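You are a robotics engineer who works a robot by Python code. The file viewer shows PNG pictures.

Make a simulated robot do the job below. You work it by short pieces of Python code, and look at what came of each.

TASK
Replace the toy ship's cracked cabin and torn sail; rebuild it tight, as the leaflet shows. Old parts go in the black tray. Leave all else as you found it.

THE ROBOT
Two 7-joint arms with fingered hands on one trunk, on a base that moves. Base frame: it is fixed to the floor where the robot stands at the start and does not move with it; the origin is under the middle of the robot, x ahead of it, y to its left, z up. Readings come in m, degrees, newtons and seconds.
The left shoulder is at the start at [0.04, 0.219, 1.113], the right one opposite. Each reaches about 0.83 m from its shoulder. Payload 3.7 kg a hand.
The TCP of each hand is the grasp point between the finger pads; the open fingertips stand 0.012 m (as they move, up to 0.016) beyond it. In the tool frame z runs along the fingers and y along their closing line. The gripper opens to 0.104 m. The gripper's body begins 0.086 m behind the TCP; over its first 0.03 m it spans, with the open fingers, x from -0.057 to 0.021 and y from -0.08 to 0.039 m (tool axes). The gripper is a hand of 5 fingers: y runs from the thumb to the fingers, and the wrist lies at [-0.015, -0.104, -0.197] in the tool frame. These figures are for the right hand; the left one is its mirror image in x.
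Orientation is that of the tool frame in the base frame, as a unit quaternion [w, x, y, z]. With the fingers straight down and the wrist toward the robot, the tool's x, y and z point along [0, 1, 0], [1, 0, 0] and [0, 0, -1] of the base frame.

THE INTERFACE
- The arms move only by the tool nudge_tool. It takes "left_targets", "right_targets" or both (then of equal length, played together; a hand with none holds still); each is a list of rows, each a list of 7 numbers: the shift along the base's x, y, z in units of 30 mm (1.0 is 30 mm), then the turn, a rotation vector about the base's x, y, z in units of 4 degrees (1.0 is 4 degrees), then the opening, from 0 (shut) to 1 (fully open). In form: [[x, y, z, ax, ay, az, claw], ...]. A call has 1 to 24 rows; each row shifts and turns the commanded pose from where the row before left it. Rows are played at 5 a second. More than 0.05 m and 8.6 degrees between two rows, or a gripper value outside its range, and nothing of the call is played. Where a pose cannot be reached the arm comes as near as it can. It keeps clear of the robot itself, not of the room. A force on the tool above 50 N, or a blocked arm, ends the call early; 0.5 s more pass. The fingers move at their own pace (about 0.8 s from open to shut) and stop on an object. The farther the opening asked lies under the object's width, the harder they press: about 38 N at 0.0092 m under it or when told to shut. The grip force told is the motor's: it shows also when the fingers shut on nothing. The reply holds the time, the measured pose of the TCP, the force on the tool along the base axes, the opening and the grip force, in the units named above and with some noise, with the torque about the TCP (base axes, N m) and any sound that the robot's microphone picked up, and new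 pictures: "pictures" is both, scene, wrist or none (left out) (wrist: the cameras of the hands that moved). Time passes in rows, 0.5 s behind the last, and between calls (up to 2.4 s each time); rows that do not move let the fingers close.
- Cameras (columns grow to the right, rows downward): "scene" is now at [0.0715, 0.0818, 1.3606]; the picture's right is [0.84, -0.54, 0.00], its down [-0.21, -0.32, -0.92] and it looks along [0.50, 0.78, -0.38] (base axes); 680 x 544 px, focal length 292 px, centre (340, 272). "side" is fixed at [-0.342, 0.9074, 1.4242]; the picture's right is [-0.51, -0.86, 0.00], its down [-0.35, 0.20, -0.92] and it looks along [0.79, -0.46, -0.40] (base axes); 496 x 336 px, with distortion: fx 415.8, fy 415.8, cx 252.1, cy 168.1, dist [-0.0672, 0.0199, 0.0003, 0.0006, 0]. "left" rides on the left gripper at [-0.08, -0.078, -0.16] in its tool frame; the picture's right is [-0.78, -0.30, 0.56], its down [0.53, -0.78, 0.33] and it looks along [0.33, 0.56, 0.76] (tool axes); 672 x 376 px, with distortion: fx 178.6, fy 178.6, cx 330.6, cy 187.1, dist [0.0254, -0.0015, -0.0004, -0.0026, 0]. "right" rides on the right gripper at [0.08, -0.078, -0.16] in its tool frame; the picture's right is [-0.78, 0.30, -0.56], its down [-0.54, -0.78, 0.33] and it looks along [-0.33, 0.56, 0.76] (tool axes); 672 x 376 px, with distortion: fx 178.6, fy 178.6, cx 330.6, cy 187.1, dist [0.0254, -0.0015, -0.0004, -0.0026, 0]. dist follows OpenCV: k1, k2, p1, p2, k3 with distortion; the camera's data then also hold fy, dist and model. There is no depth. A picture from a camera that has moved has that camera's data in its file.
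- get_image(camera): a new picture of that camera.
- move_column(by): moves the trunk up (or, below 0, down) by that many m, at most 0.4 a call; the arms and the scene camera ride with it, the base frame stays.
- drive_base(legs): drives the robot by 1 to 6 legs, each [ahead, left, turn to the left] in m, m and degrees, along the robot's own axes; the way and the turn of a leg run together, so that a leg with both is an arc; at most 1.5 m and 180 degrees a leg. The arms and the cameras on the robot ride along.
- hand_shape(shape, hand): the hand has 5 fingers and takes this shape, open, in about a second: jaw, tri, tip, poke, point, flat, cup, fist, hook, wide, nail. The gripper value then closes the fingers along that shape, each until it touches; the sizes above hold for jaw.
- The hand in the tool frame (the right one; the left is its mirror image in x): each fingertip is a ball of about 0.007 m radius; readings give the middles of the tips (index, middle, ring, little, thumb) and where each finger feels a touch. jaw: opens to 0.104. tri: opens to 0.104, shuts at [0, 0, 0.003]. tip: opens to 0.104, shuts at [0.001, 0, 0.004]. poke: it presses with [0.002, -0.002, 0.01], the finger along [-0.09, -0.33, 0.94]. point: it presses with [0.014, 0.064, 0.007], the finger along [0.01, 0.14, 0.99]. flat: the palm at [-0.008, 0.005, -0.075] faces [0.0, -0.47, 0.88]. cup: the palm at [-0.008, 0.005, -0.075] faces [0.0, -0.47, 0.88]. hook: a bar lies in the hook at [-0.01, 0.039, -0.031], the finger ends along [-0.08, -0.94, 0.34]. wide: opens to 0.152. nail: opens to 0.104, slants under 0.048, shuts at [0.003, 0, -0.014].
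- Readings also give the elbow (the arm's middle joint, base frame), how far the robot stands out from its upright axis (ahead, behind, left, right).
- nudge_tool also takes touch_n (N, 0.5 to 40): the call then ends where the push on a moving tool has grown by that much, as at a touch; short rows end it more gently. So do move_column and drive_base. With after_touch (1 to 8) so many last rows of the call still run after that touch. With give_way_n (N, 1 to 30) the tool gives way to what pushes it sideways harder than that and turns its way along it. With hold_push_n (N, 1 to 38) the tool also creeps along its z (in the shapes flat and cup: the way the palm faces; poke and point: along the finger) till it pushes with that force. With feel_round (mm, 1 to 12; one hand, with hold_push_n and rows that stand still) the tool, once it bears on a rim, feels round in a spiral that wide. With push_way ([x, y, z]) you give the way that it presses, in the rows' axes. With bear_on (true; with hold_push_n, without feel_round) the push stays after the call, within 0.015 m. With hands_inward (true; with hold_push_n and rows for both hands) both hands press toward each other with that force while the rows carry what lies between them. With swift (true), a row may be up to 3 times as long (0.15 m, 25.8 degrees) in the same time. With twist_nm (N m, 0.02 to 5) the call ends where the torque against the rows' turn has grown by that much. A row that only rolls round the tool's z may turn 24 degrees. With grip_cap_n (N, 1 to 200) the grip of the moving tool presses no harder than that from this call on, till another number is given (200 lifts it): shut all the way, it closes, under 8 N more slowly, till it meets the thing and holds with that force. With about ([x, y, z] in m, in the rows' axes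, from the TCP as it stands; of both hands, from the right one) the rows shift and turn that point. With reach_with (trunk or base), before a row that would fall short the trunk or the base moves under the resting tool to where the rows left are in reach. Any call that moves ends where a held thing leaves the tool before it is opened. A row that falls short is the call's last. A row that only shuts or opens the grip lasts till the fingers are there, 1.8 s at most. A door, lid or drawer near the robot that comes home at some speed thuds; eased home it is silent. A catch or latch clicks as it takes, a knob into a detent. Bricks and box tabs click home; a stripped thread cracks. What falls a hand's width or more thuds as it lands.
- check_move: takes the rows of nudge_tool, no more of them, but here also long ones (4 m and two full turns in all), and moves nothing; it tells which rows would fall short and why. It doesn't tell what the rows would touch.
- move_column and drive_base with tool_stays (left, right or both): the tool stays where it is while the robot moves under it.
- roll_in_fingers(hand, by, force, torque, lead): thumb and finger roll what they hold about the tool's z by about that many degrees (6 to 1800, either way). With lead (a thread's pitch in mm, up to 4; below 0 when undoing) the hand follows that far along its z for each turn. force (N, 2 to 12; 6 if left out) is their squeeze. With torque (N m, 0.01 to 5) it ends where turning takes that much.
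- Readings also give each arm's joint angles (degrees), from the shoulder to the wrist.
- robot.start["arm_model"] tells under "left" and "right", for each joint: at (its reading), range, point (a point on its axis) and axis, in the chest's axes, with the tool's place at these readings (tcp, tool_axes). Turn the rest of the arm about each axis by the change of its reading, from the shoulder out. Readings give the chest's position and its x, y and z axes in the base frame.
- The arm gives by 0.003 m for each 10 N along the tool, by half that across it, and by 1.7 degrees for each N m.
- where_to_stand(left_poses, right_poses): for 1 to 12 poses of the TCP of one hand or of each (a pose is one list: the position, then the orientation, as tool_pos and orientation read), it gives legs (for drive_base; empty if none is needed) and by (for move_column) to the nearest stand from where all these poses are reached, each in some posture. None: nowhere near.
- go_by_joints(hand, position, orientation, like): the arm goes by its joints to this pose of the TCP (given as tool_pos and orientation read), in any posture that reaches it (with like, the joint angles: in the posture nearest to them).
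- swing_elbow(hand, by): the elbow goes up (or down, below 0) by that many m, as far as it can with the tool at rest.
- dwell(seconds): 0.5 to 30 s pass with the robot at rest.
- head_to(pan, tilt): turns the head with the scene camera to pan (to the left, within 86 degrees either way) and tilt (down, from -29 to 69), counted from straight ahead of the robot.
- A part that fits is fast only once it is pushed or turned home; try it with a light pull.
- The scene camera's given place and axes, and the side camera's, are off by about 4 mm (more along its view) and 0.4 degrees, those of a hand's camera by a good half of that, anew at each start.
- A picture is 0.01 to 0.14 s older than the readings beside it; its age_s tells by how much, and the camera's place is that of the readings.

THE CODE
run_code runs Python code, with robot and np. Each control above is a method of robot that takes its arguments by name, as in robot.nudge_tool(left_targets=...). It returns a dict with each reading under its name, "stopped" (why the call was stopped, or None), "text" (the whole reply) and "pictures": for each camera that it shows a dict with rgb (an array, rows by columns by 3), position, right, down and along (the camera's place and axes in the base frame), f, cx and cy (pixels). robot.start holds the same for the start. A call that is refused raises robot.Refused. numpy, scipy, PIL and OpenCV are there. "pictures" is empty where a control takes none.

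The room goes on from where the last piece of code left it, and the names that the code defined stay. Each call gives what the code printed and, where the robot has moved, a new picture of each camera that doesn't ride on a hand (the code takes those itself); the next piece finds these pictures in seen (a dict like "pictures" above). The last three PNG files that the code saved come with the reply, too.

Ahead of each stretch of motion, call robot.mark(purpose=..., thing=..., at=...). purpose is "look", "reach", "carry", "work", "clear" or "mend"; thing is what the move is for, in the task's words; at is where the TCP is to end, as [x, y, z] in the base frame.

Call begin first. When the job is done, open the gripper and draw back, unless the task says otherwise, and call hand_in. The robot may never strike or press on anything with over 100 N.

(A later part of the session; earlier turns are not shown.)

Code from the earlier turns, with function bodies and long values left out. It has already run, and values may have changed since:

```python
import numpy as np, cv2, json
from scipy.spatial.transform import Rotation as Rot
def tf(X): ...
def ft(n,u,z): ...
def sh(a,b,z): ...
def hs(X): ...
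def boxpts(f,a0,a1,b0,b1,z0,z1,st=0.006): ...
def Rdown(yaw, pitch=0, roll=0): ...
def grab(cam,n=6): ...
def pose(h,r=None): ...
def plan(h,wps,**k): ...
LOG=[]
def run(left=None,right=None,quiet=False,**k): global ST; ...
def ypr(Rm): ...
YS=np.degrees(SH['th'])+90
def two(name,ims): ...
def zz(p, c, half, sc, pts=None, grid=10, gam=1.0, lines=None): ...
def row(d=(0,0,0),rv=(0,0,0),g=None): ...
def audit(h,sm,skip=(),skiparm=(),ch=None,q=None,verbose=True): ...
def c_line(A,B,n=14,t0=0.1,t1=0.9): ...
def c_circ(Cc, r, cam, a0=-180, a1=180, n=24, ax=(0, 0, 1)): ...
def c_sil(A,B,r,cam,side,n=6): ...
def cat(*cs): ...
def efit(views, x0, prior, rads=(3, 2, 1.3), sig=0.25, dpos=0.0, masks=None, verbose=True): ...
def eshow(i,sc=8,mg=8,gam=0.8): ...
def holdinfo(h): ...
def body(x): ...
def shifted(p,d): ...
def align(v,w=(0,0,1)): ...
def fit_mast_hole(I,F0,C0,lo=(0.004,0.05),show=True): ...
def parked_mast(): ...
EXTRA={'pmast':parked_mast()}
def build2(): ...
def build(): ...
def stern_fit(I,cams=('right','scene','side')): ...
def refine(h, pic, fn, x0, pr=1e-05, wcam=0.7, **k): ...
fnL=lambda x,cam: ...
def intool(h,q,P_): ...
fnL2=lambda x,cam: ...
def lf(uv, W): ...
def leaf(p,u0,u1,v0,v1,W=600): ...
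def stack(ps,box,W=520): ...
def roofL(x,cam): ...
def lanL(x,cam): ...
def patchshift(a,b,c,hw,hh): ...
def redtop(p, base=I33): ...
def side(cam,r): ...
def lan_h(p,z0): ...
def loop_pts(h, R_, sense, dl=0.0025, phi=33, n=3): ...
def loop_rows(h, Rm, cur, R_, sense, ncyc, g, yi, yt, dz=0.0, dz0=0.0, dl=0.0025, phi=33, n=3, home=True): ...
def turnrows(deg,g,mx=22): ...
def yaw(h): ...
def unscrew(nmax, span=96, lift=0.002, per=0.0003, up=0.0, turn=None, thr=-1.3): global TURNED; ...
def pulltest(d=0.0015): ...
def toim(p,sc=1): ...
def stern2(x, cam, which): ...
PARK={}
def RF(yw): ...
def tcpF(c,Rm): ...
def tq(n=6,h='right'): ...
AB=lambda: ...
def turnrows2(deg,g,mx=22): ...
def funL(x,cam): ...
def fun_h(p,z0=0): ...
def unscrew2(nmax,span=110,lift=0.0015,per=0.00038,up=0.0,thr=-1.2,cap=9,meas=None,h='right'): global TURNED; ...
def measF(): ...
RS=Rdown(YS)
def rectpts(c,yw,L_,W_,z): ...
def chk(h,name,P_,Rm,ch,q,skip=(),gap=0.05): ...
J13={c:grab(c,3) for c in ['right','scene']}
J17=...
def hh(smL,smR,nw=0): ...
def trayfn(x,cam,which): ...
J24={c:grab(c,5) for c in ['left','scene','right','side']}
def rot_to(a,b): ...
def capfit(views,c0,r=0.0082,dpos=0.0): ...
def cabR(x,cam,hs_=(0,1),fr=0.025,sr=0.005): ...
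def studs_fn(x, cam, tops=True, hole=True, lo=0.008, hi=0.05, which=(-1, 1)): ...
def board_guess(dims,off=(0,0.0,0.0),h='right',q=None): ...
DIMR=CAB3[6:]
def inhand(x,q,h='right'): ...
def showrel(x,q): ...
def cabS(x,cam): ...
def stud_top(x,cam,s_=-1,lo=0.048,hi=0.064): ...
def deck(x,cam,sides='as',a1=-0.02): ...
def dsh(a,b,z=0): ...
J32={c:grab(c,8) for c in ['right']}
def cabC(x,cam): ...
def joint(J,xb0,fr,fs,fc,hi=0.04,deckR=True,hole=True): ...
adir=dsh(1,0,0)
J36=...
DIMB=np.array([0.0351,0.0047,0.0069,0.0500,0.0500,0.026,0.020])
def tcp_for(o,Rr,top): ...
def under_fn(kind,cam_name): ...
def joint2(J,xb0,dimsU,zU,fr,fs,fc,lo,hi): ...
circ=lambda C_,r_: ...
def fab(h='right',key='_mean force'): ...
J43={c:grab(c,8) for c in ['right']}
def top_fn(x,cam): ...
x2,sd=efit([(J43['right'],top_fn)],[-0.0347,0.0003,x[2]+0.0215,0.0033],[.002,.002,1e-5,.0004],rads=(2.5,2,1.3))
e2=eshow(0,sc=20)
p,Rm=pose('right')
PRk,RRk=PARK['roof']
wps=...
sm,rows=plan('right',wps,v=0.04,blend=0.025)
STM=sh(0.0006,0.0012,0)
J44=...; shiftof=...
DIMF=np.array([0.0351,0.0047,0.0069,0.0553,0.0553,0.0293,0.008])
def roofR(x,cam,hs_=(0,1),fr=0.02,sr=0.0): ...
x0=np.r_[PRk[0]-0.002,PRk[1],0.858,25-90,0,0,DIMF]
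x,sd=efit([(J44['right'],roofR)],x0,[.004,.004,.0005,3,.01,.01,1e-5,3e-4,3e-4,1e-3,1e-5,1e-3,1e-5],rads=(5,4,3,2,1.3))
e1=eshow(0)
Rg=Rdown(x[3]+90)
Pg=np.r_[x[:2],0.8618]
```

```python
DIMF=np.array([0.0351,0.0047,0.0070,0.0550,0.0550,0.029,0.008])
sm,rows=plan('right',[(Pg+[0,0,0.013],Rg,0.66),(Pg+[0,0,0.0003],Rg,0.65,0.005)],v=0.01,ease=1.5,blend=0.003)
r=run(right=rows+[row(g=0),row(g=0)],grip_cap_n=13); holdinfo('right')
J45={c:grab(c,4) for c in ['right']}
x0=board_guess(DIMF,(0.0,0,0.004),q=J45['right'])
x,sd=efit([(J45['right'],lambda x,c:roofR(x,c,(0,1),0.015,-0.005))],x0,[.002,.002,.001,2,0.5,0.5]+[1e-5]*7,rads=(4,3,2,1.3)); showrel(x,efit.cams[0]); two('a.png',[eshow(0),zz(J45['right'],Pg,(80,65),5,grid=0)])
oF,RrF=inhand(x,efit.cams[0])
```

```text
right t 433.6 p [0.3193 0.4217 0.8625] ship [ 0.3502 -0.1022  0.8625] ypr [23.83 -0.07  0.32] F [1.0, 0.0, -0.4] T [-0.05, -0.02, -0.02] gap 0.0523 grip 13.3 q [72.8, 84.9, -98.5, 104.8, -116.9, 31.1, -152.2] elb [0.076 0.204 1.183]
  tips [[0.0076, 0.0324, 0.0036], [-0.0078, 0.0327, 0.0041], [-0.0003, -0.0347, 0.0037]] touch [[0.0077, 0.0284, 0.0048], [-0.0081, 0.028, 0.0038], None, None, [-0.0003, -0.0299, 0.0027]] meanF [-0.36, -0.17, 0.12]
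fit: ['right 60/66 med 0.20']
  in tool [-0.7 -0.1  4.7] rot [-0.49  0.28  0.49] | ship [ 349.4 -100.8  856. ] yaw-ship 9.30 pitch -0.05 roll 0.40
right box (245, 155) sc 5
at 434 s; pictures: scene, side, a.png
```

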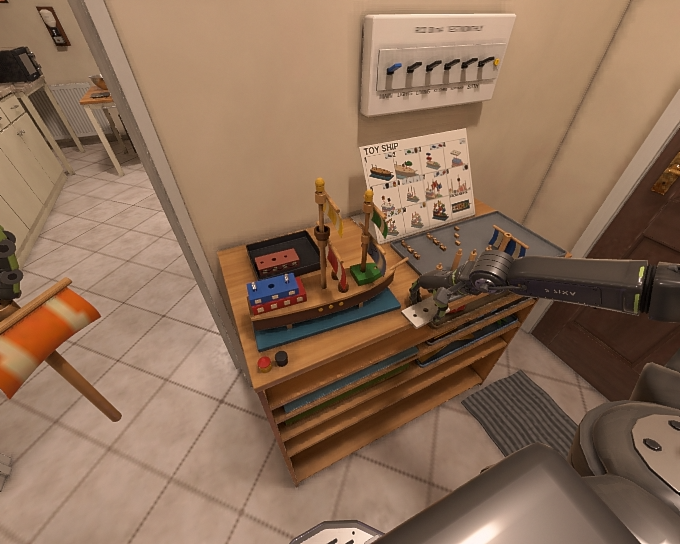

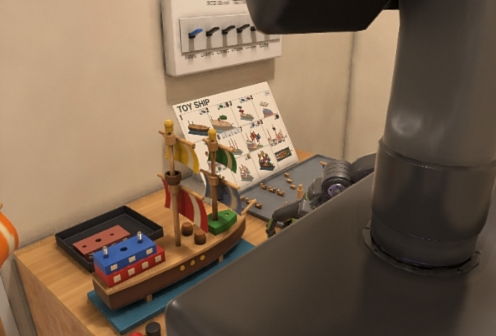

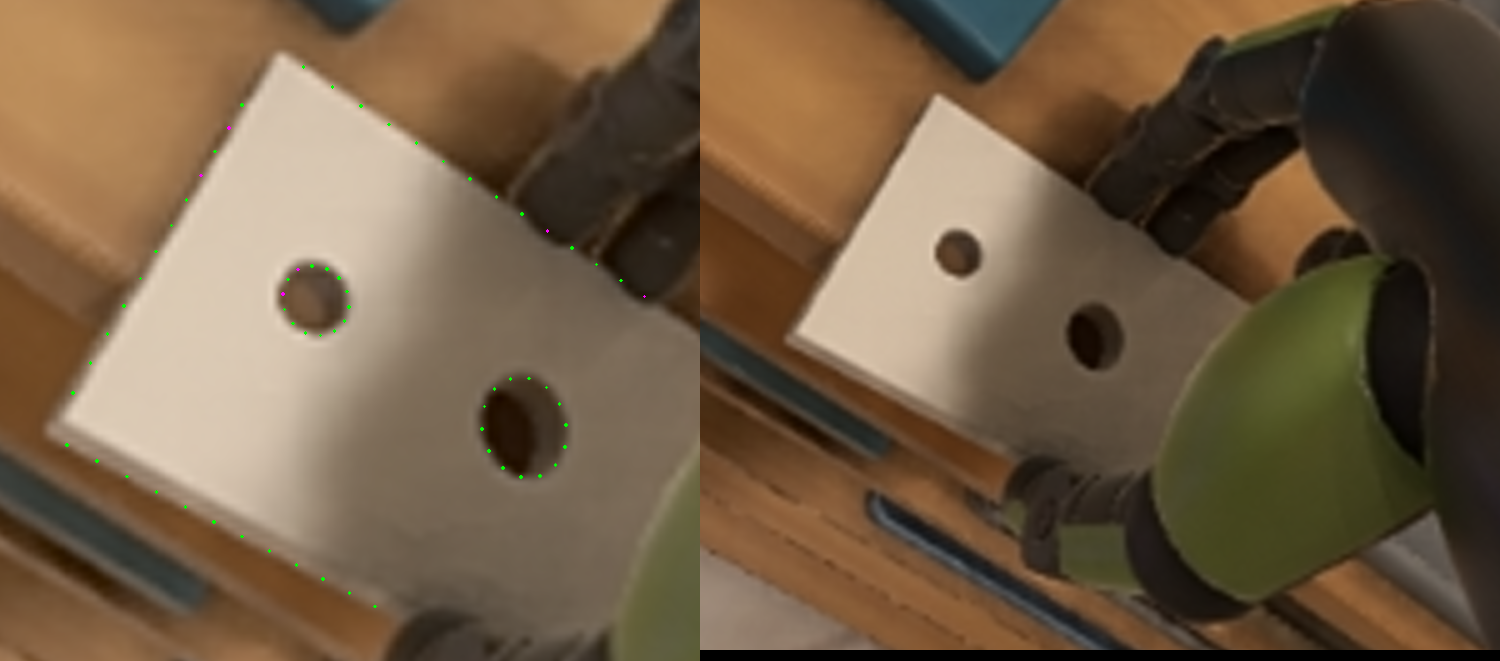

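```python
robot.mark(purpose='carry',thing='cabin roof',at=[float(x) for x in STM+[0,0,0.987]])
r=run(right=[row((0,0,0.004),g=0),row((0,0,0.008),g=0),row((0,0,0.008),g=0)]); holdinfo('right')
J46={c:grab(c,4) for c in ['right']}
x0=board_guess(DIMF,oF,q=J46['right'])
x,sd=efit([(J46['right'],lambda x,c:roofR(x,c,(0,1),0.015,-0.005))],x0,[.002,.002,.002,2,3,3]+[1e-5]*7,rads=(4,3,2,1.3)); showrel(x,efit.cams[0]); two('a.png',[zz(J45['right'],(325,220),(80,65),5,grid=10),zz(J46['right'],(325,220),(80,65),5,grid=10)])
print(shiftof(J45['right'],J46['right'],(285,195,335,232)))
```

```text
right t 434.6 p [0.3194 0.4229 0.8818] ship [ 0.349  -0.1019  0.8818] ypr [23.83 -0.07  0.32] F [0.7, 0.8, -0.8] T [0.0, 0.02, 0.04] gap 0.0523 grip 13.1 q [74.4, 86.4, -96.7, 106.6, -114.1, 34.2, -154.4] elb [0.068 0.204 1.186]
  tips [[0.0076, 0.0324, 0.0036], [-0.0086, 0.0332, 0.0038], [-0.0003, -0.0347, 0.0037]] touch [[0.0071, 0.0277, 0.0042], [-0.0094, 0.0278, 0.0036], None, None, [-0.0001, -0.0309, 0.0034]] meanF None
fit: ['right 63/66 med 0.20']
  in tool [-0.7 -0.   5.1] rot [-1.14  0.1   0.51] | ship [ 349.8 -102.9  875.4] yaw-ship 9.16 pitch -0.15 roll 1.01
right box (245, 155) sc 5
right box (245, 155) sc 5
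[-0.14  0.15]
at 435 s; pictures: scene, side, a.png
```

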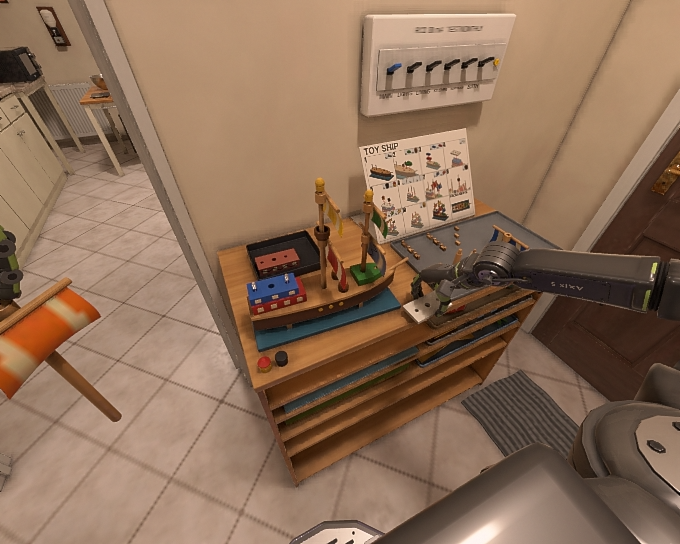

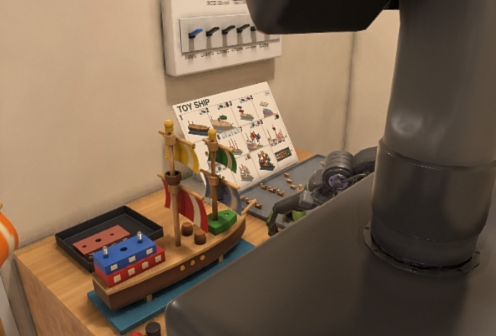

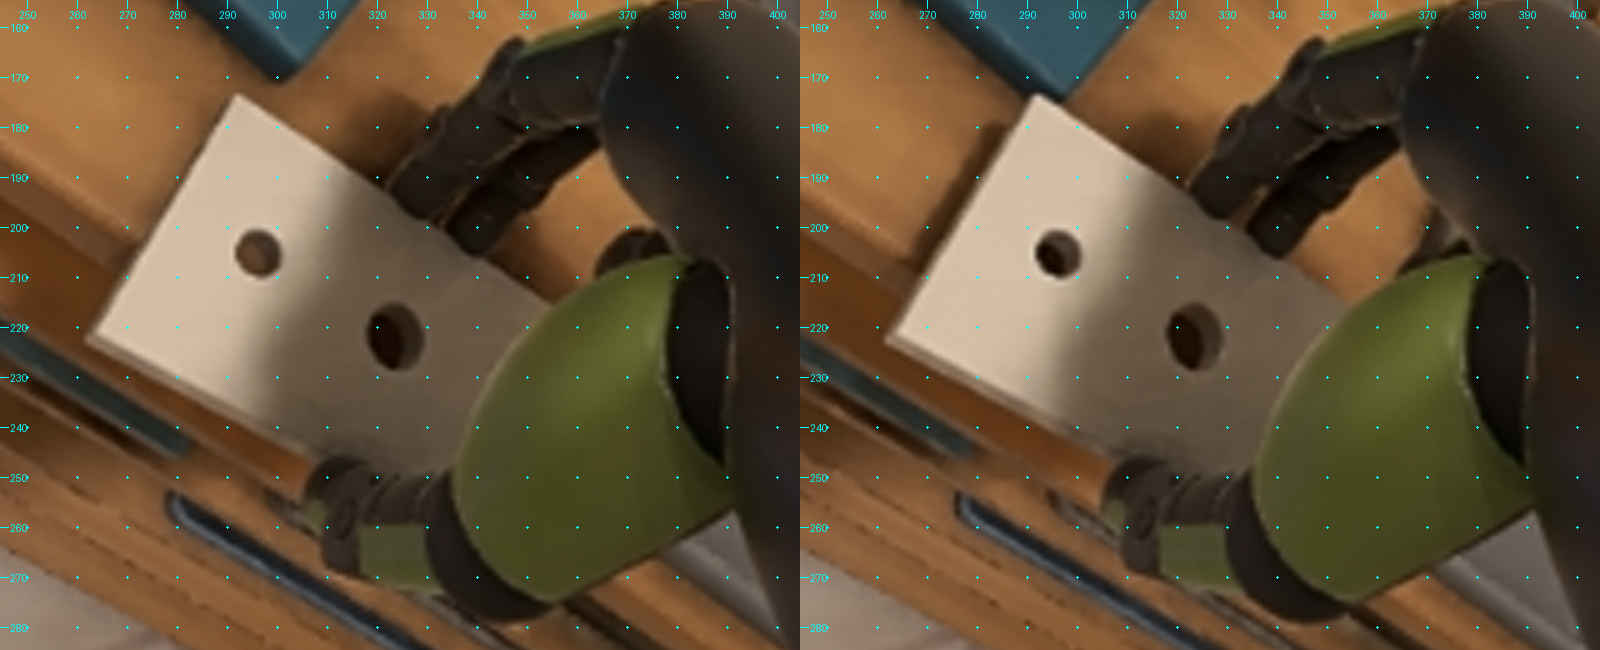

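```python
ST=robot.dwell(seconds=1.5); LOG.append(ST); holdinfo('right')
J47={c:grab(c,4) for c in ['right']}
print(shiftof(J46['right'],J47['right'],(285,195,335,232)),shiftof(J46['right'],J47['right'],(262,200,300,236)))
```

```text
tips [[0.0076, 0.0324, 0.0036], [-0.0086, 0.0332, 0.0038], [-0.0006, -0.0346, 0.003]] touch [[0.0078, 0.0276, 0.0035], [-0.0091, 0.0274, 0.0034], None, None, [-0.0003, -0.0297, 0.003]] meanF [0.02, -0.07, -0.63]
[0.23 0.52] [0.23 0.7 ]
at 436 s; pictures: scene, side
```

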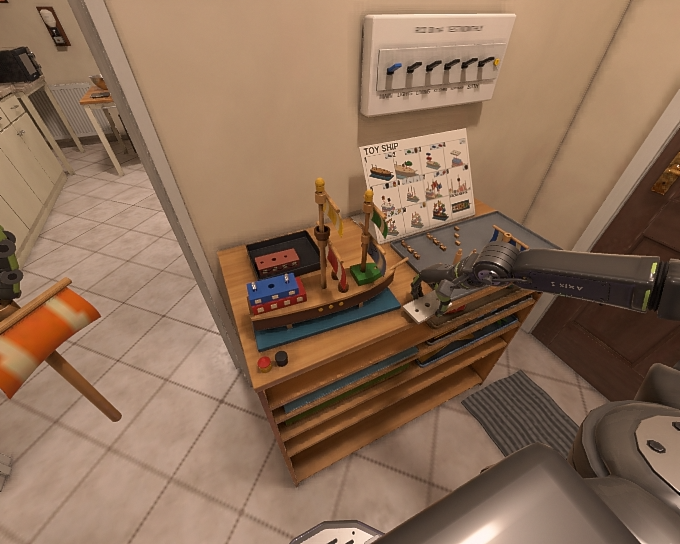

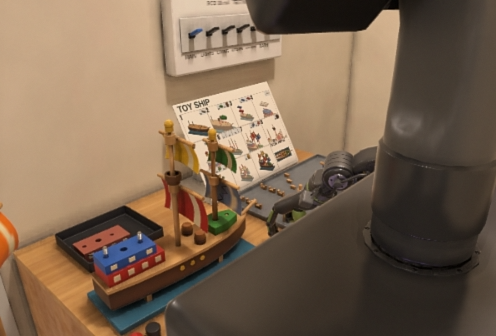

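```python
J48={c:grab(c,6) for c in ['right']}
for a_,b_ in((J45,J46),(J46,J47),(J47,J48)):
    print('roof',shiftof(a_['right'],b_['right'],(285,195,335,232)),'hand',shiftof(a_['right'],b_['right'],(345,205,400,260)),'thumb',shiftof(a_['right'],b_['right'],(308,250,335,268)),'index',shiftof(a_['right'],b_['right'],(325,180,345,198)))
for j in(J45,J46,J47,J48):
    x0=board_guess(DIMF,oF,q=j['right'])
    x,sd=efit([(j['right'],lambda x,c:roofR(x,c,(0,1),0.015,-0.005))],x0,[.002,.002,.002,2,3,3]+[1e-5]*7,rads=(4,3,2,1.3),verbose=False); showrel(x,efit.cams[0])
two('b.png',[zz(J46['right'],(325,220),(80,65),5,grid=10),zz(J48['right'],(325,220),(80,65),5,grid=10)])
```

```text
roof [-0.14  0.15] hand [-0.06  0.38] thumb [0.01 0.02] index [ 0.   -0.05]
roof [0.23 0.52] hand [-0.08  0.1 ] thumb [0.49 0.26] index [-0.03  0.05]
roof [0. 0.] hand [0. 0.] thumb [-0.    0.01] index [ 0.   -0.01]
  in tool [-1.   0.1  5.4] rot [-1.69 -0.37  0.66] | ship [ 349.7 -100.5  855.4] yaw-ship 9.14 pitch -0.69 roll 1.61
  in tool [-0.7 -0.   5.1] rot [-1.14  0.1   0.51] | ship [ 349.8 -102.9  875.4] yaw-ship 9.16 pitch -0.15 roll 1.01
  in tool [-1.1 -0.1  4.9] rot [-1.2  -0.35 -0.03] | ship [ 350.2 -102.7  875.3] yaw-ship 9.73 pitch -0.60 roll 1.05
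  in tool [-1.1 -0.2  4.9] rot [-1.17 -0.36 -0.01] | ship [ 350.2 -102.7  875.3] yaw-ship 9.71 pitch -0.62 roll 1.02
right box (245, 155) sc 5
right box (245, 155) sc 5
at 436 s; pictures: b.png
```

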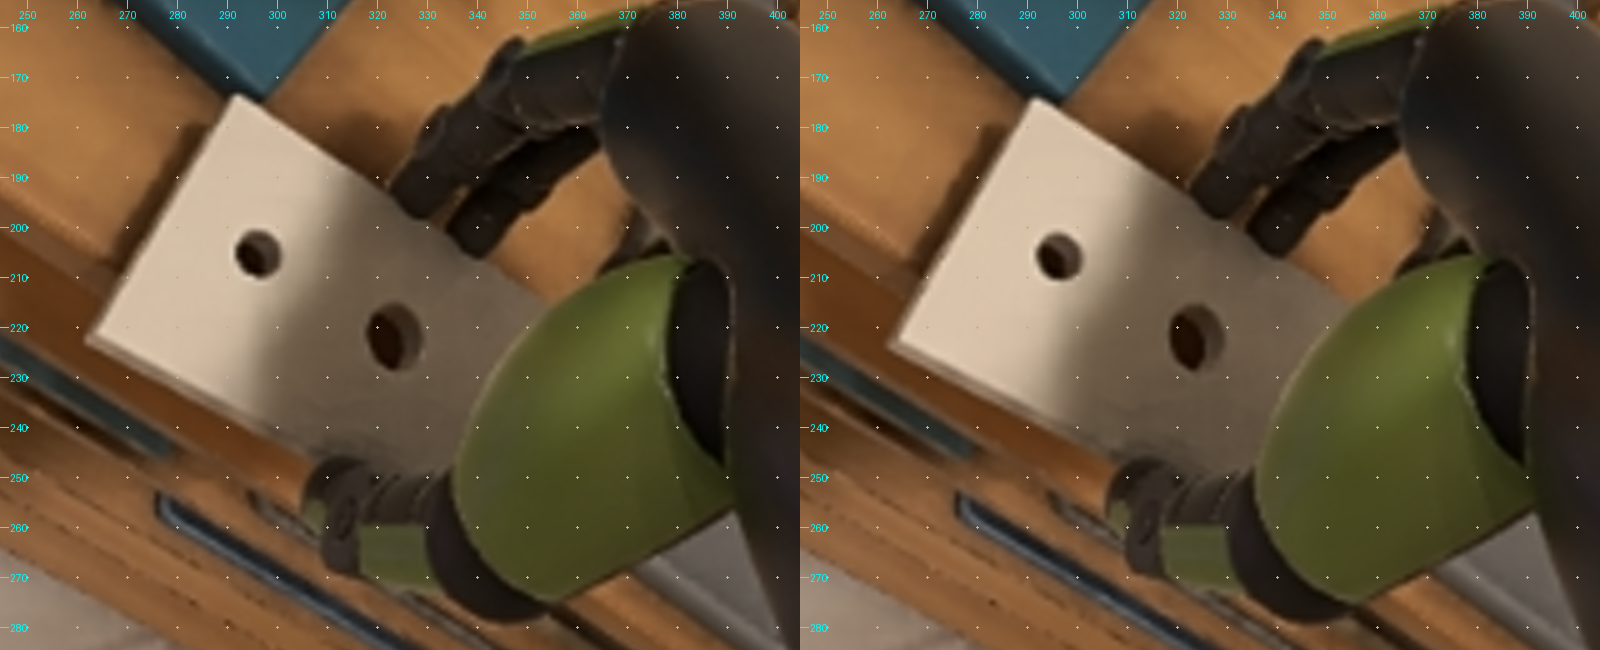

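```python
oF,RrF=inhand(x,efit.cams[0]); RrF=Rot.from_rotvec(np.radians([-0.5,-0.2,0])).as_matrix()@(Rdown(0).T@Rot.from_euler('z',-90,degrees=True).as_matrix())
Pt,Rt=tcp_for(oF,RrF,0.996+0.005+0.008); print(hs(Pt),ypr(Rt))
p,Rm=pose('right'); EXTRA.pop('proof'); OB=build2()
wps=[(p+[0,0,0.015]+ft(-0.005,0.005,0),Rm,0,0.018),(ft(0.405,0.38,0.93),Rdown(20),0),(ft(0.405,0.56,1.0),RS,0),(ft(0.46,0.64,1.026),Rt,0),(Pt+[0,0,0.01],Rt,0,0.03),(Pt,Rt,0,0.008)]
sm,rows=plan('right',wps,v=0.037,blend=0.02)
if audit('right',[(a,b,0.55) for a,b,_ in sm],skip=('table',)):
    r=run(right=rows); holdinfo('right')
    J49={c:grab(c,8) for c in ['right','side','scene']}
    two('a.png',[zz(J49['right'],Pt,(80,65),5,grid=0),zz(J49['side'],sh(0,0,0.98),(45,45),7,grid=0),zz(J49['scene'],sh(0,0,0.98),(40,35),7,grid=0)])
```

```text
[-0.0005  0.0014  1.0139] [13.97 -0.5  -0.2 ]
right 19 rows; hand (0.022, 'middle', 'dowels', 14) arm (0.04, 'fore2', 'main', 18) ikerr 0.0000 q [  88   28  -86   96 -126   81 -108] margin [81 51 50  7 32 23 19] elbow [0.32 0.38 1.19]
right t 441.0 p [0.3353 0.7873 1.0154] ship [-0.0007  0.0015  1.0154] ypr [13.97 -0.37 -0.29] F [0.1, 0.1, -0.6] T [0.02, -0.01, 0.0] gap 0.0522 grip 13.6 q [92.8, 29.3, -90.8, 96.8, -122.6, 78.4, -105.8] elb [0.316 0.374 1.211]
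  tips [[0.0076, 0.0324, 0.0036], [-0.0086, 0.0332, 0.0038], [-0.0011, -0.0346, 0.003]] touch [[0.0083, 0.0283, 0.0041], [-0.0095, 0.0278, 0.004], None, None, [-0.0002, -0.03, 0.003]] meanF None
right box (245, 157) sc 5
side box (78, 202) sc 7
scene box (231, 247) sc 7
at 441 s; pictures: scene, side, a.png
```

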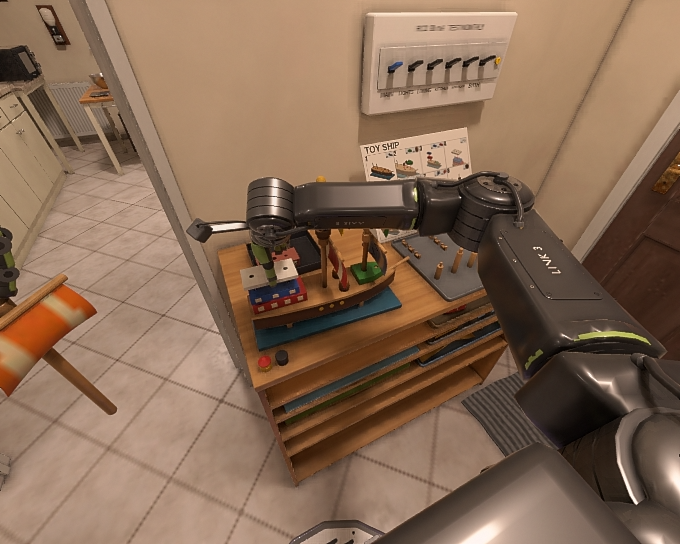

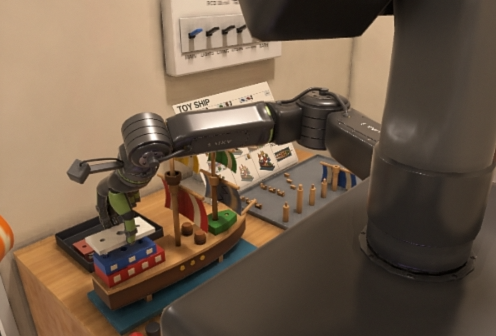

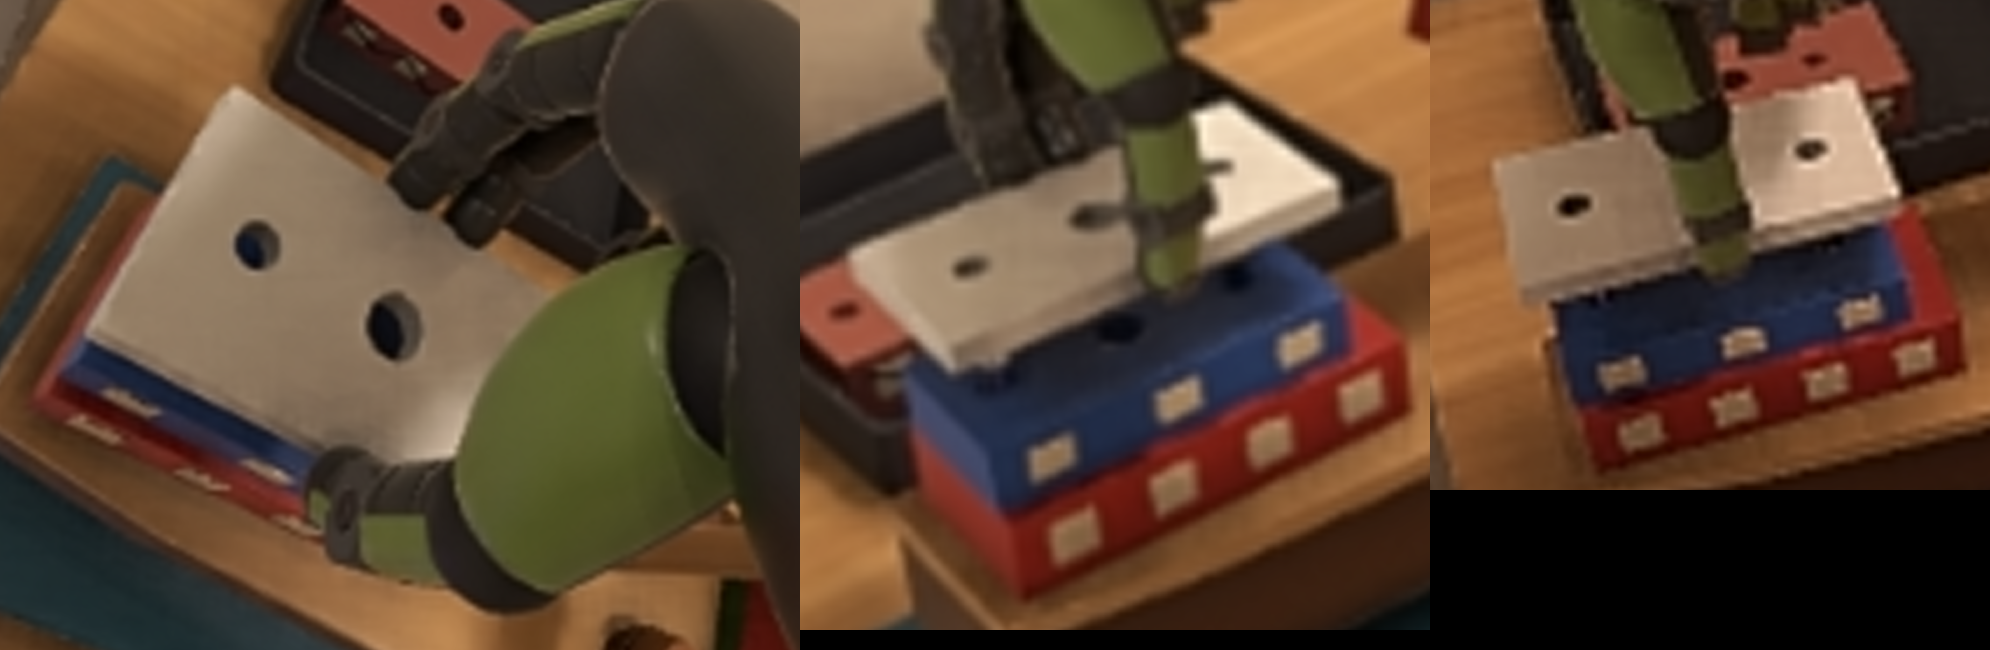

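```python
def roofS(x,cam):
    T,Rm=body(x); sp,r1,r2,la,lf,hw,ht=x[6:13]
    return cat(c_line(T(-la,-hw,-ht),T(-0.012,-hw,-ht),10),c_line(T(0.02,-hw,-ht),T(lf,-hw,-ht),8),c_line(T(-la,hw,0),T(-0.02,hw,0),8),c_line(T(-la,hw,-ht),T(-la,-hw,-ht),8),c_line(T(lf,-hw,0),T(lf,hw,0),8),c_circ(T(-sp,0,0),r1,cam,n=8))
def roofC(x,cam):
    T,Rm=body(x); sp,r1,r2,la,lf,hw,ht=x[6:13]
    return cat(c_line(T(-la,-hw,-ht),T(-0.012,-hw,-ht),8),c_line(T(0.02,-hw,-ht),T(lf,-hw,-ht),6),c_line(T(-la,hw,0),T(-la,-hw,0),8),c_line(T(-la,hw,0),T(-0.02,hw,0),6),c_line(T(lf,-hw,0),T(lf,hw,0),8),c_circ(T(-sp,0,0),r1,cam,n=8),c_circ(T(sp,0,0),r1,cam,n=8))
def lowR(x,cam):
    T,Rm=body(x); sp,r1,r2,la,lf,hw,ht=x[6:13]
    return cat(c_line(T(-la,-hw,0),T(0.015,-hw,0),10),c_line(T(-la,-hw,-ht),T(0.015,-hw,-ht),10),c_line(T(-la,-hw,-ht),T(-la,-0.008,-ht),5))
def lowS(x,cam):
    T,Rm=body(x); sp,r1,r2,la,lf,hw,ht=x[6:13]
    return cat(c_line(T(-la,-hw,-ht),T(lf,-hw,-ht),14),c_line(T(-la,-hw,-ht),T(-la,hw,-ht),8),c_line(T(lf,-hw,0),T(lf,-hw,-ht),4),c_line(T(-la,hw,0),T(-la,hw,-ht),4))
def lowC(x,cam):
    T,Rm=body(x); sp,r1,r2,la,lf,hw,ht=x[6:13]
    return cat(c_line(T(-la,-hw,-ht),T(lf,-hw,-ht),14),c_line(T(lf,-hw,0),T(lf,0,0),5),c_line(T(lf,-hw,0),T(lf,-hw,-ht),4))
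def stackfit(J,xb0):
    dims=xb0[6:]; B=lambda y: np.r_[y[:6],dims]; BL_=lambda y: np.r_[y[6:10],0,0,DIMB]; RD=lambda y: np.r_[y[6:9]+dsh(y[10],y[11],-0.020),y[9],0,0,DIMR]
    views=[(J['right'],lambda y,c: cat(roofR(B(y),c,(0,1),0.015,-0.005),lowR(BL_(y),c),lowR(RD(y),c))),(J['side'],lambda y,c: cat(roofS(B(y),c),lowS(BL_(y),c),lowS(RD(y),c))),(J['scene'],lambda y,c: cat(roofC(B(y),c),lowC(BL_(y),c),lowC(RD(y),c)))]
    y,sd=efit(views,np.r_[xb0[:6],STM+[0,0,0.975],YS-90,0,-0.001],[.003,.003,.003,2,3,3,.002,.002,.001,0.4,.0005,.0005],rads=(3,2,1.3),dpos=0.001)
    T,Rb=body(B(y)); Tb,_=body(BL_(y)); e=[hs(T(0.035*s_,0,-dims[6]))-hs(Tb(0.035*s_,0,0.0213)) for s_ in(-1,1)]
    print('hole minus blue hole (tip level): aft',np.round(e[0]*1000,1),'fwd',np.round(e[1]*1000,1),'pitch %.2f roll %.2f'%(y[4],y[5]),'red-blue',np.round(y[10:]*1000,2),'blue',np.round(hs(y[6:9])*1000,1)); showrel(B(y),efit.cams[0]); return e,y
e,y=stackfit(J49,board_guess(DIMF,oF,q=J49['right']))
two('a.png',[eshow(0),eshow(1),eshow(2)])
```

```text
fit: ['right 96/116 med 0.13', 'side 93/110 med 0.13', 'scene 87/98 med 0.13']
hole minus blue hole (tip level): aft [-0.9  1.   6.7] fwd [-0.9  0.6  6.4] pitch 0.19 roll 0.60 red-blue [ 0.24 -0.97] blue [  0.3   1.6 974.6]
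  in tool [ 0.2 -0.8  3.8] rot [-0.9  -0.23  0.33] | ship [  -0.6    2.3 1010.4] yaw-ship -0.34 pitch 0.19 roll 0.60
at 441 s; pictures: none, as the robot has not moved
```

```python
r=run(right=[row(dsh(0.001,-0.0012,-0.002),np.array([0,0,0.3])-0.4*adir,g=0),row((0,0,-0.002),g=0),row((0,0,-0.002),g=0),row((0,0,-0.002),g=0)]+[row((0,0,-0.003),g=0)]*3+[row((0,0,-0.0015),g=0)]*10,touch_n=3); holdinfo('right'); print(fab())
J50={c:grab(c,4) for c in ['right','side']}
two('a.png',[zz(J50['right'],pose('right')[0],(80,70),6,grid=0),zz(J50['side'],sh(0,-0.0,0.96),(45,50),7,grid=0)])
```

```text
right t 444.8 p [0.3349 0.7846 0.9883] ship [0.0018 0.0005 0.9883] ypr [13.9  -0.91 -0.6 ] F [-0.4, 0.1, 0.9] T [0.03, -0.03, -0.01] gap 0.0492 grip 12.7 q [90.2, 29.6, -92.1, 96.8, -124.8, 76.4, -104.6] elb [0.318 0.373 1.197]
  STOPPED: stopped in row 17 (right hand): the force on the tool changed by as much as was asked; the commanded pose now lies on the row's line, as far along as the tool got
  extra {'stopped in row 17 (right hand)': "the force on the tool changed by as much as was asked; the commanded pose now lies on the row's line, as far along as the tool got"}
  tips [[0.0078, 0.0315, 0.0044], [-0.0083, 0.0313, 0.0036], [0.0001, -0.0326, 0.0033]] touch [[0.0083, 0.0276, 0.0037], [-0.008, 0.0281, 0.0032], None, None, [0.0004, -0.0293, 0.0038]] meanF None
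[-0.19 -0.36  0.9 ]
right box (247, 151) sc 6
side box (79, 206) sc 7
at 445 s; pictures: scene, side, a.png
```

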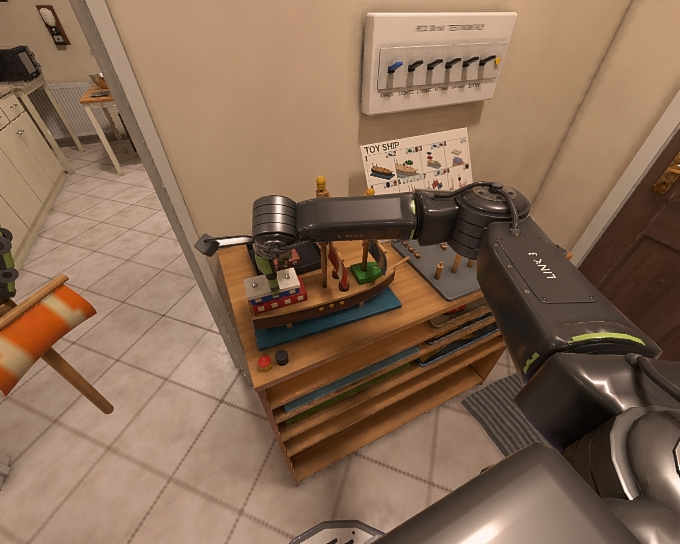

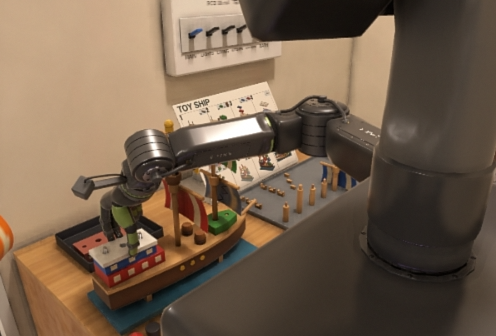

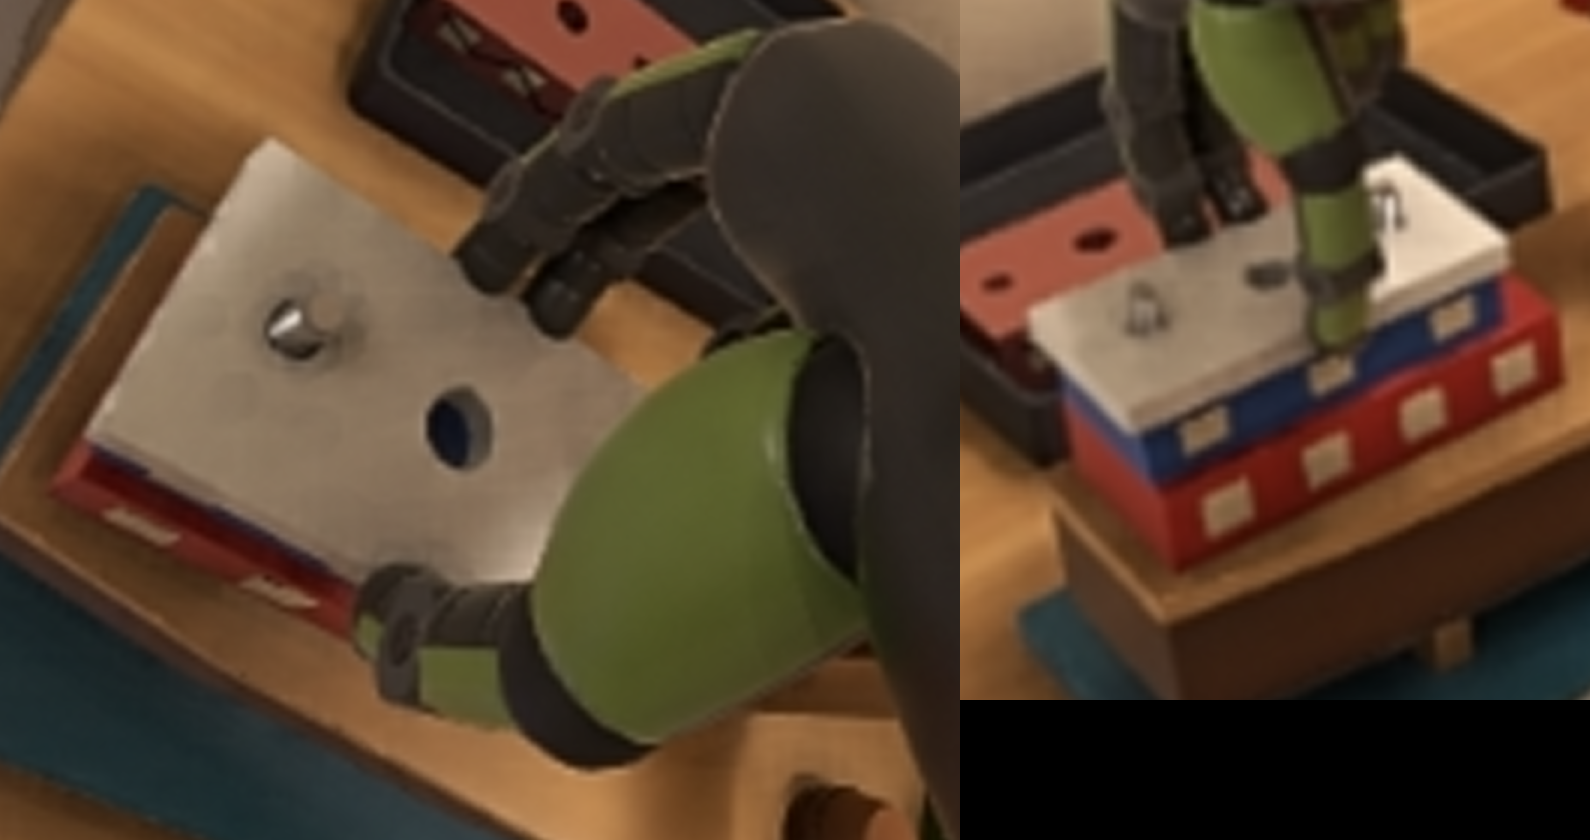

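```python
J50={c:grab(c,6) for c in ['right']}
x0=board_guess(DIMF,(0.0,-0.0005,0.005),q=J50['right'])
x,sd=efit([(J50['right'],lambda x,c:roofR(x,c,(1,),0.015,-0.03))],x0,[.002,.002,.002,2,.1,.1]+[1e-5]*7,rads=(3,2,1.3)); showrel(x,efit.cams[0]); ROOFSEAT=x.copy()
EXTRA['cabins']=np.vstack([EXTRA['cabins'],boxpts(sh,-0.055,0.055,-0.029,0.029,0.975,0.983,0.006)]); OB=build2()
p,Rm=pose('right'); PFk,RFk=PARK['funnel']
wps=[(p+[0,0,0.028],RS,0.64,0.018),(ft(0.47,0.66,1.02),RF(18),0.5),(PFk+ft(-0.002,0,0.09),RFk,0.38),(PFk+[0,0,0.026],RFk,0.37,0.02)]
sm,rows=plan('right',wps,v=0.035,blend=0.02)
if audit('right',sm[2:],skip=('table',)):
    robot.mark(purpose='reach',thing='funnel',at=[float(x) for x in PFk])
    r=run(right=[row(g=0.64)]*2+rows)
    J51={c:grab(c,4) for c in ['right','side','scene']}
    FC=PFk+RFk@np.array([0,0,0.0035]); FC[2]=0.874
    two('a.png',[zz(J51['right'],FC,(60,50),6,grid=10,pts=[FC]),zz(J51['scene'],sh(0,0,0.95),(45,35),7,grid=0),zz(J51['side'],sh(0,0,0.96),(45,35),7,grid=0)])
```

```text
fit: ['right 44/52 med 0.10']
  in tool [ 0.7 -1.2  3.1] rot [-0.86 -0.64  0.56] | ship [ -0.1   0.3 983.1] yaw-ship -0.69 pitch -0.02 roll -0.01
right 10 rows; hand (0.018, 'index', 'plantern', 9) arm (0.05, 'fore2', 'main', 0) ikerr 0.0000 q [  84   26 -103  115 -140   85  -91] margin [74 49 44 26 24 24 67] elbow [0.33 0.39 1.16]
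right t 449.1 p [0.2213 0.778  0.8962] ship [-0.0192 -0.1113  0.8962] ypr [21.99  0.05  8.27] F [0.0, -0.1, -0.5] T [0.03, -0.01, -0.03] gap 0.0392 grip 0.0 q [83.7, 25.6, -103.8, 114.8, -140.1, 84.5, -90.4] elb [0.326 0.394 1.159]
right box (254, 174) sc 6
scene box (228, 257) sc 7
side box (79, 221) sc 7
at 449 s; pictures: scene, side, a.png
```

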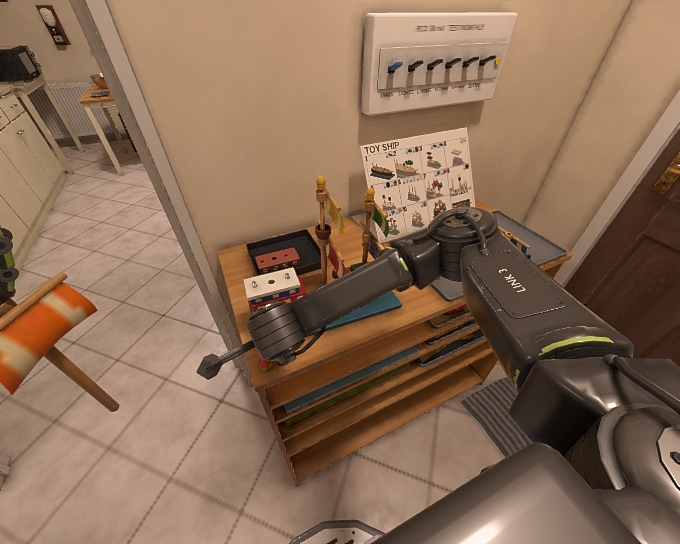

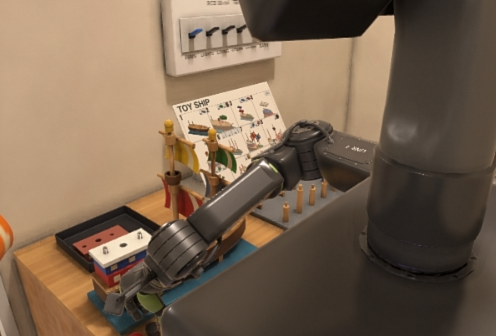

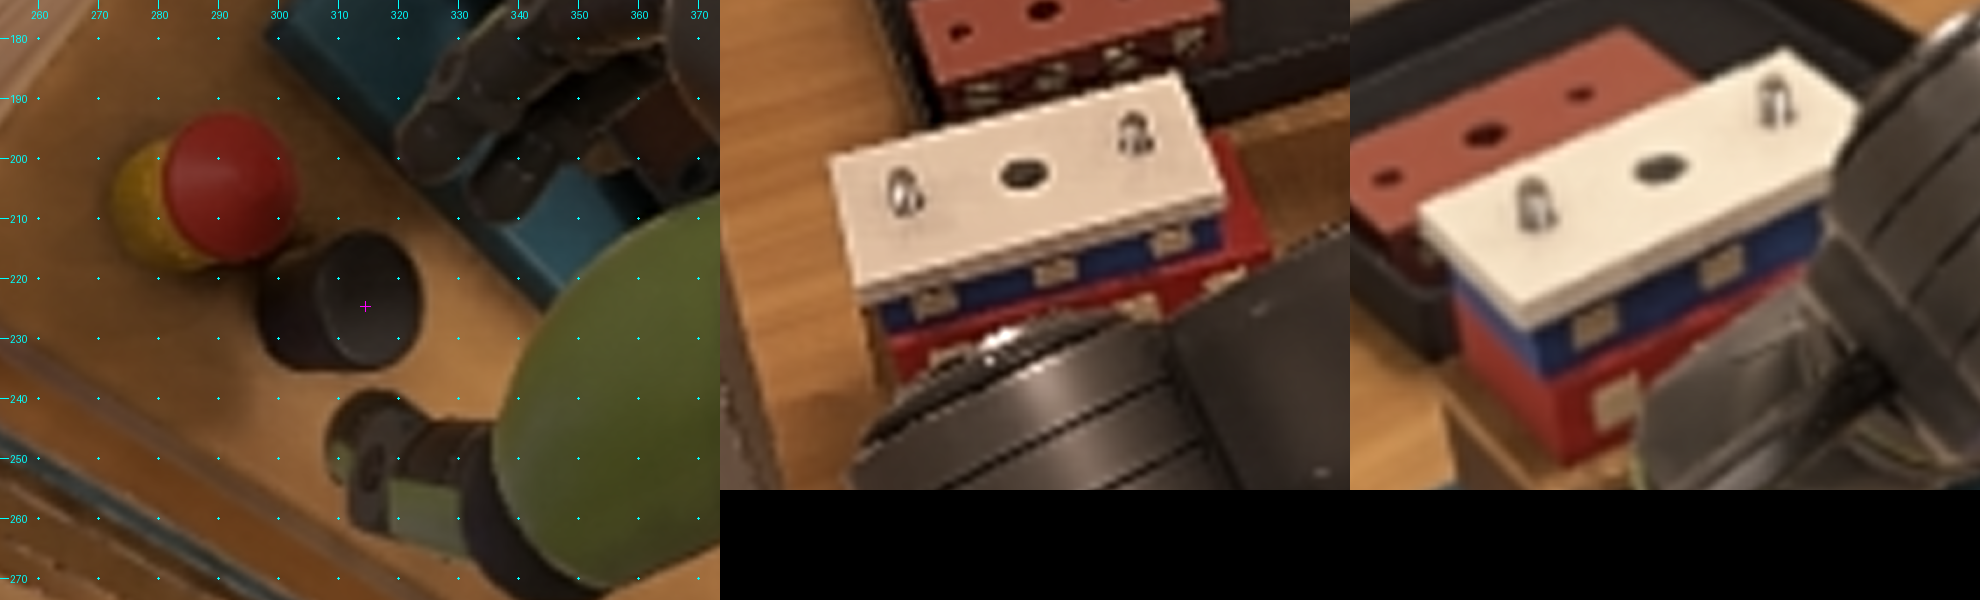

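```python
def axis_of(x): return Rot.from_rotvec(np.radians([x[3],x[4],0])).as_matrix()[:,2]
def funnel_fn(top=(100,260),base=(-70,70),sil=(1,-1)):
    def fn(x,cam):
        B=np.array(x[:3]); ax=axis_of(x); cs=[]
        if top: cs.append(c_circ(B+ax*0.0233,0.0128,cam,*top,14,ax))
        if base: cs.append(c_circ(B+ax*0.0003,0.0119,cam,*base,12,ax))
        for s_ in sil: cs+=[c_sil(B+ax*0.003,B+ax*0.011,0.012,cam,s_,3),c_sil(B+ax*0.016,B+ax*0.022,0.013,cam,s_,3)]
        return cat(*cs)
    return fn
x,sd=efit([(J51['right'],funnel_fn(base=(-20,80),sil=(1,)))],np.r_[FC[:2],0.8497,0,0],[.003,.003,.0005,.01,.01],rads=(3,2,1.3)); print(x[:3]-FC); e1=eshow(0,sc=12)
Pg=x[:3]*[1,1,0]+[0,0,0.8685]-RFk@np.array([-0.0003,0.0005,0.0038]); print(Pg-pose('right')[0])
sm,rows=plan('right',[(Pg+[0,0,0.012],RFk,0.35),(Pg,RFk,0.33,0.007)],v=0.012,ease=1.5,blend=0.004)
r=run(right=rows+[row(g=0),row(g=0)],grip_cap_n=10); holdinfo('right')
J52={c:grab(c,4) for c in ['right']}
two('a.png',[e1,zz(J52['right'],Pg,(40,35),10,grid=10,gam=0.6)])
```

```text
fit: ['right 32/32 med 0.06']
[ 0.0025 -0.0004 -0.0238]
[ 0.0035  0.0008 -0.024 ]
right t 452.0 p [0.225  0.7801 0.8715] ship [-0.0204 -0.1072  0.8715] ypr [22.38 -0.24  7.89] F [0.6, -0.1, 0.2] T [-0.04, 0.01, -0.03] gap 0.0188 grip 9.8 q [81.3, 25.5, -105.4, 112.3, -142.8, 81.6, -90.4] elb [0.322 0.394 1.15 ]
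  tips [[0.0087, 0.0159, 0.0043], [-0.008, 0.0171, 0.0039], [0.0004, -0.0179, 0.0023]] touch [[0.0071, 0.0109, 0.0051], [-0.0073, 0.012, 0.0042], None, None, [0.0008, -0.0127, 0.003]] meanF [0.02, -0.09, -0.15]
right box (286, 186) sc 10
at 453 s; pictures: scene, side, a.png
```

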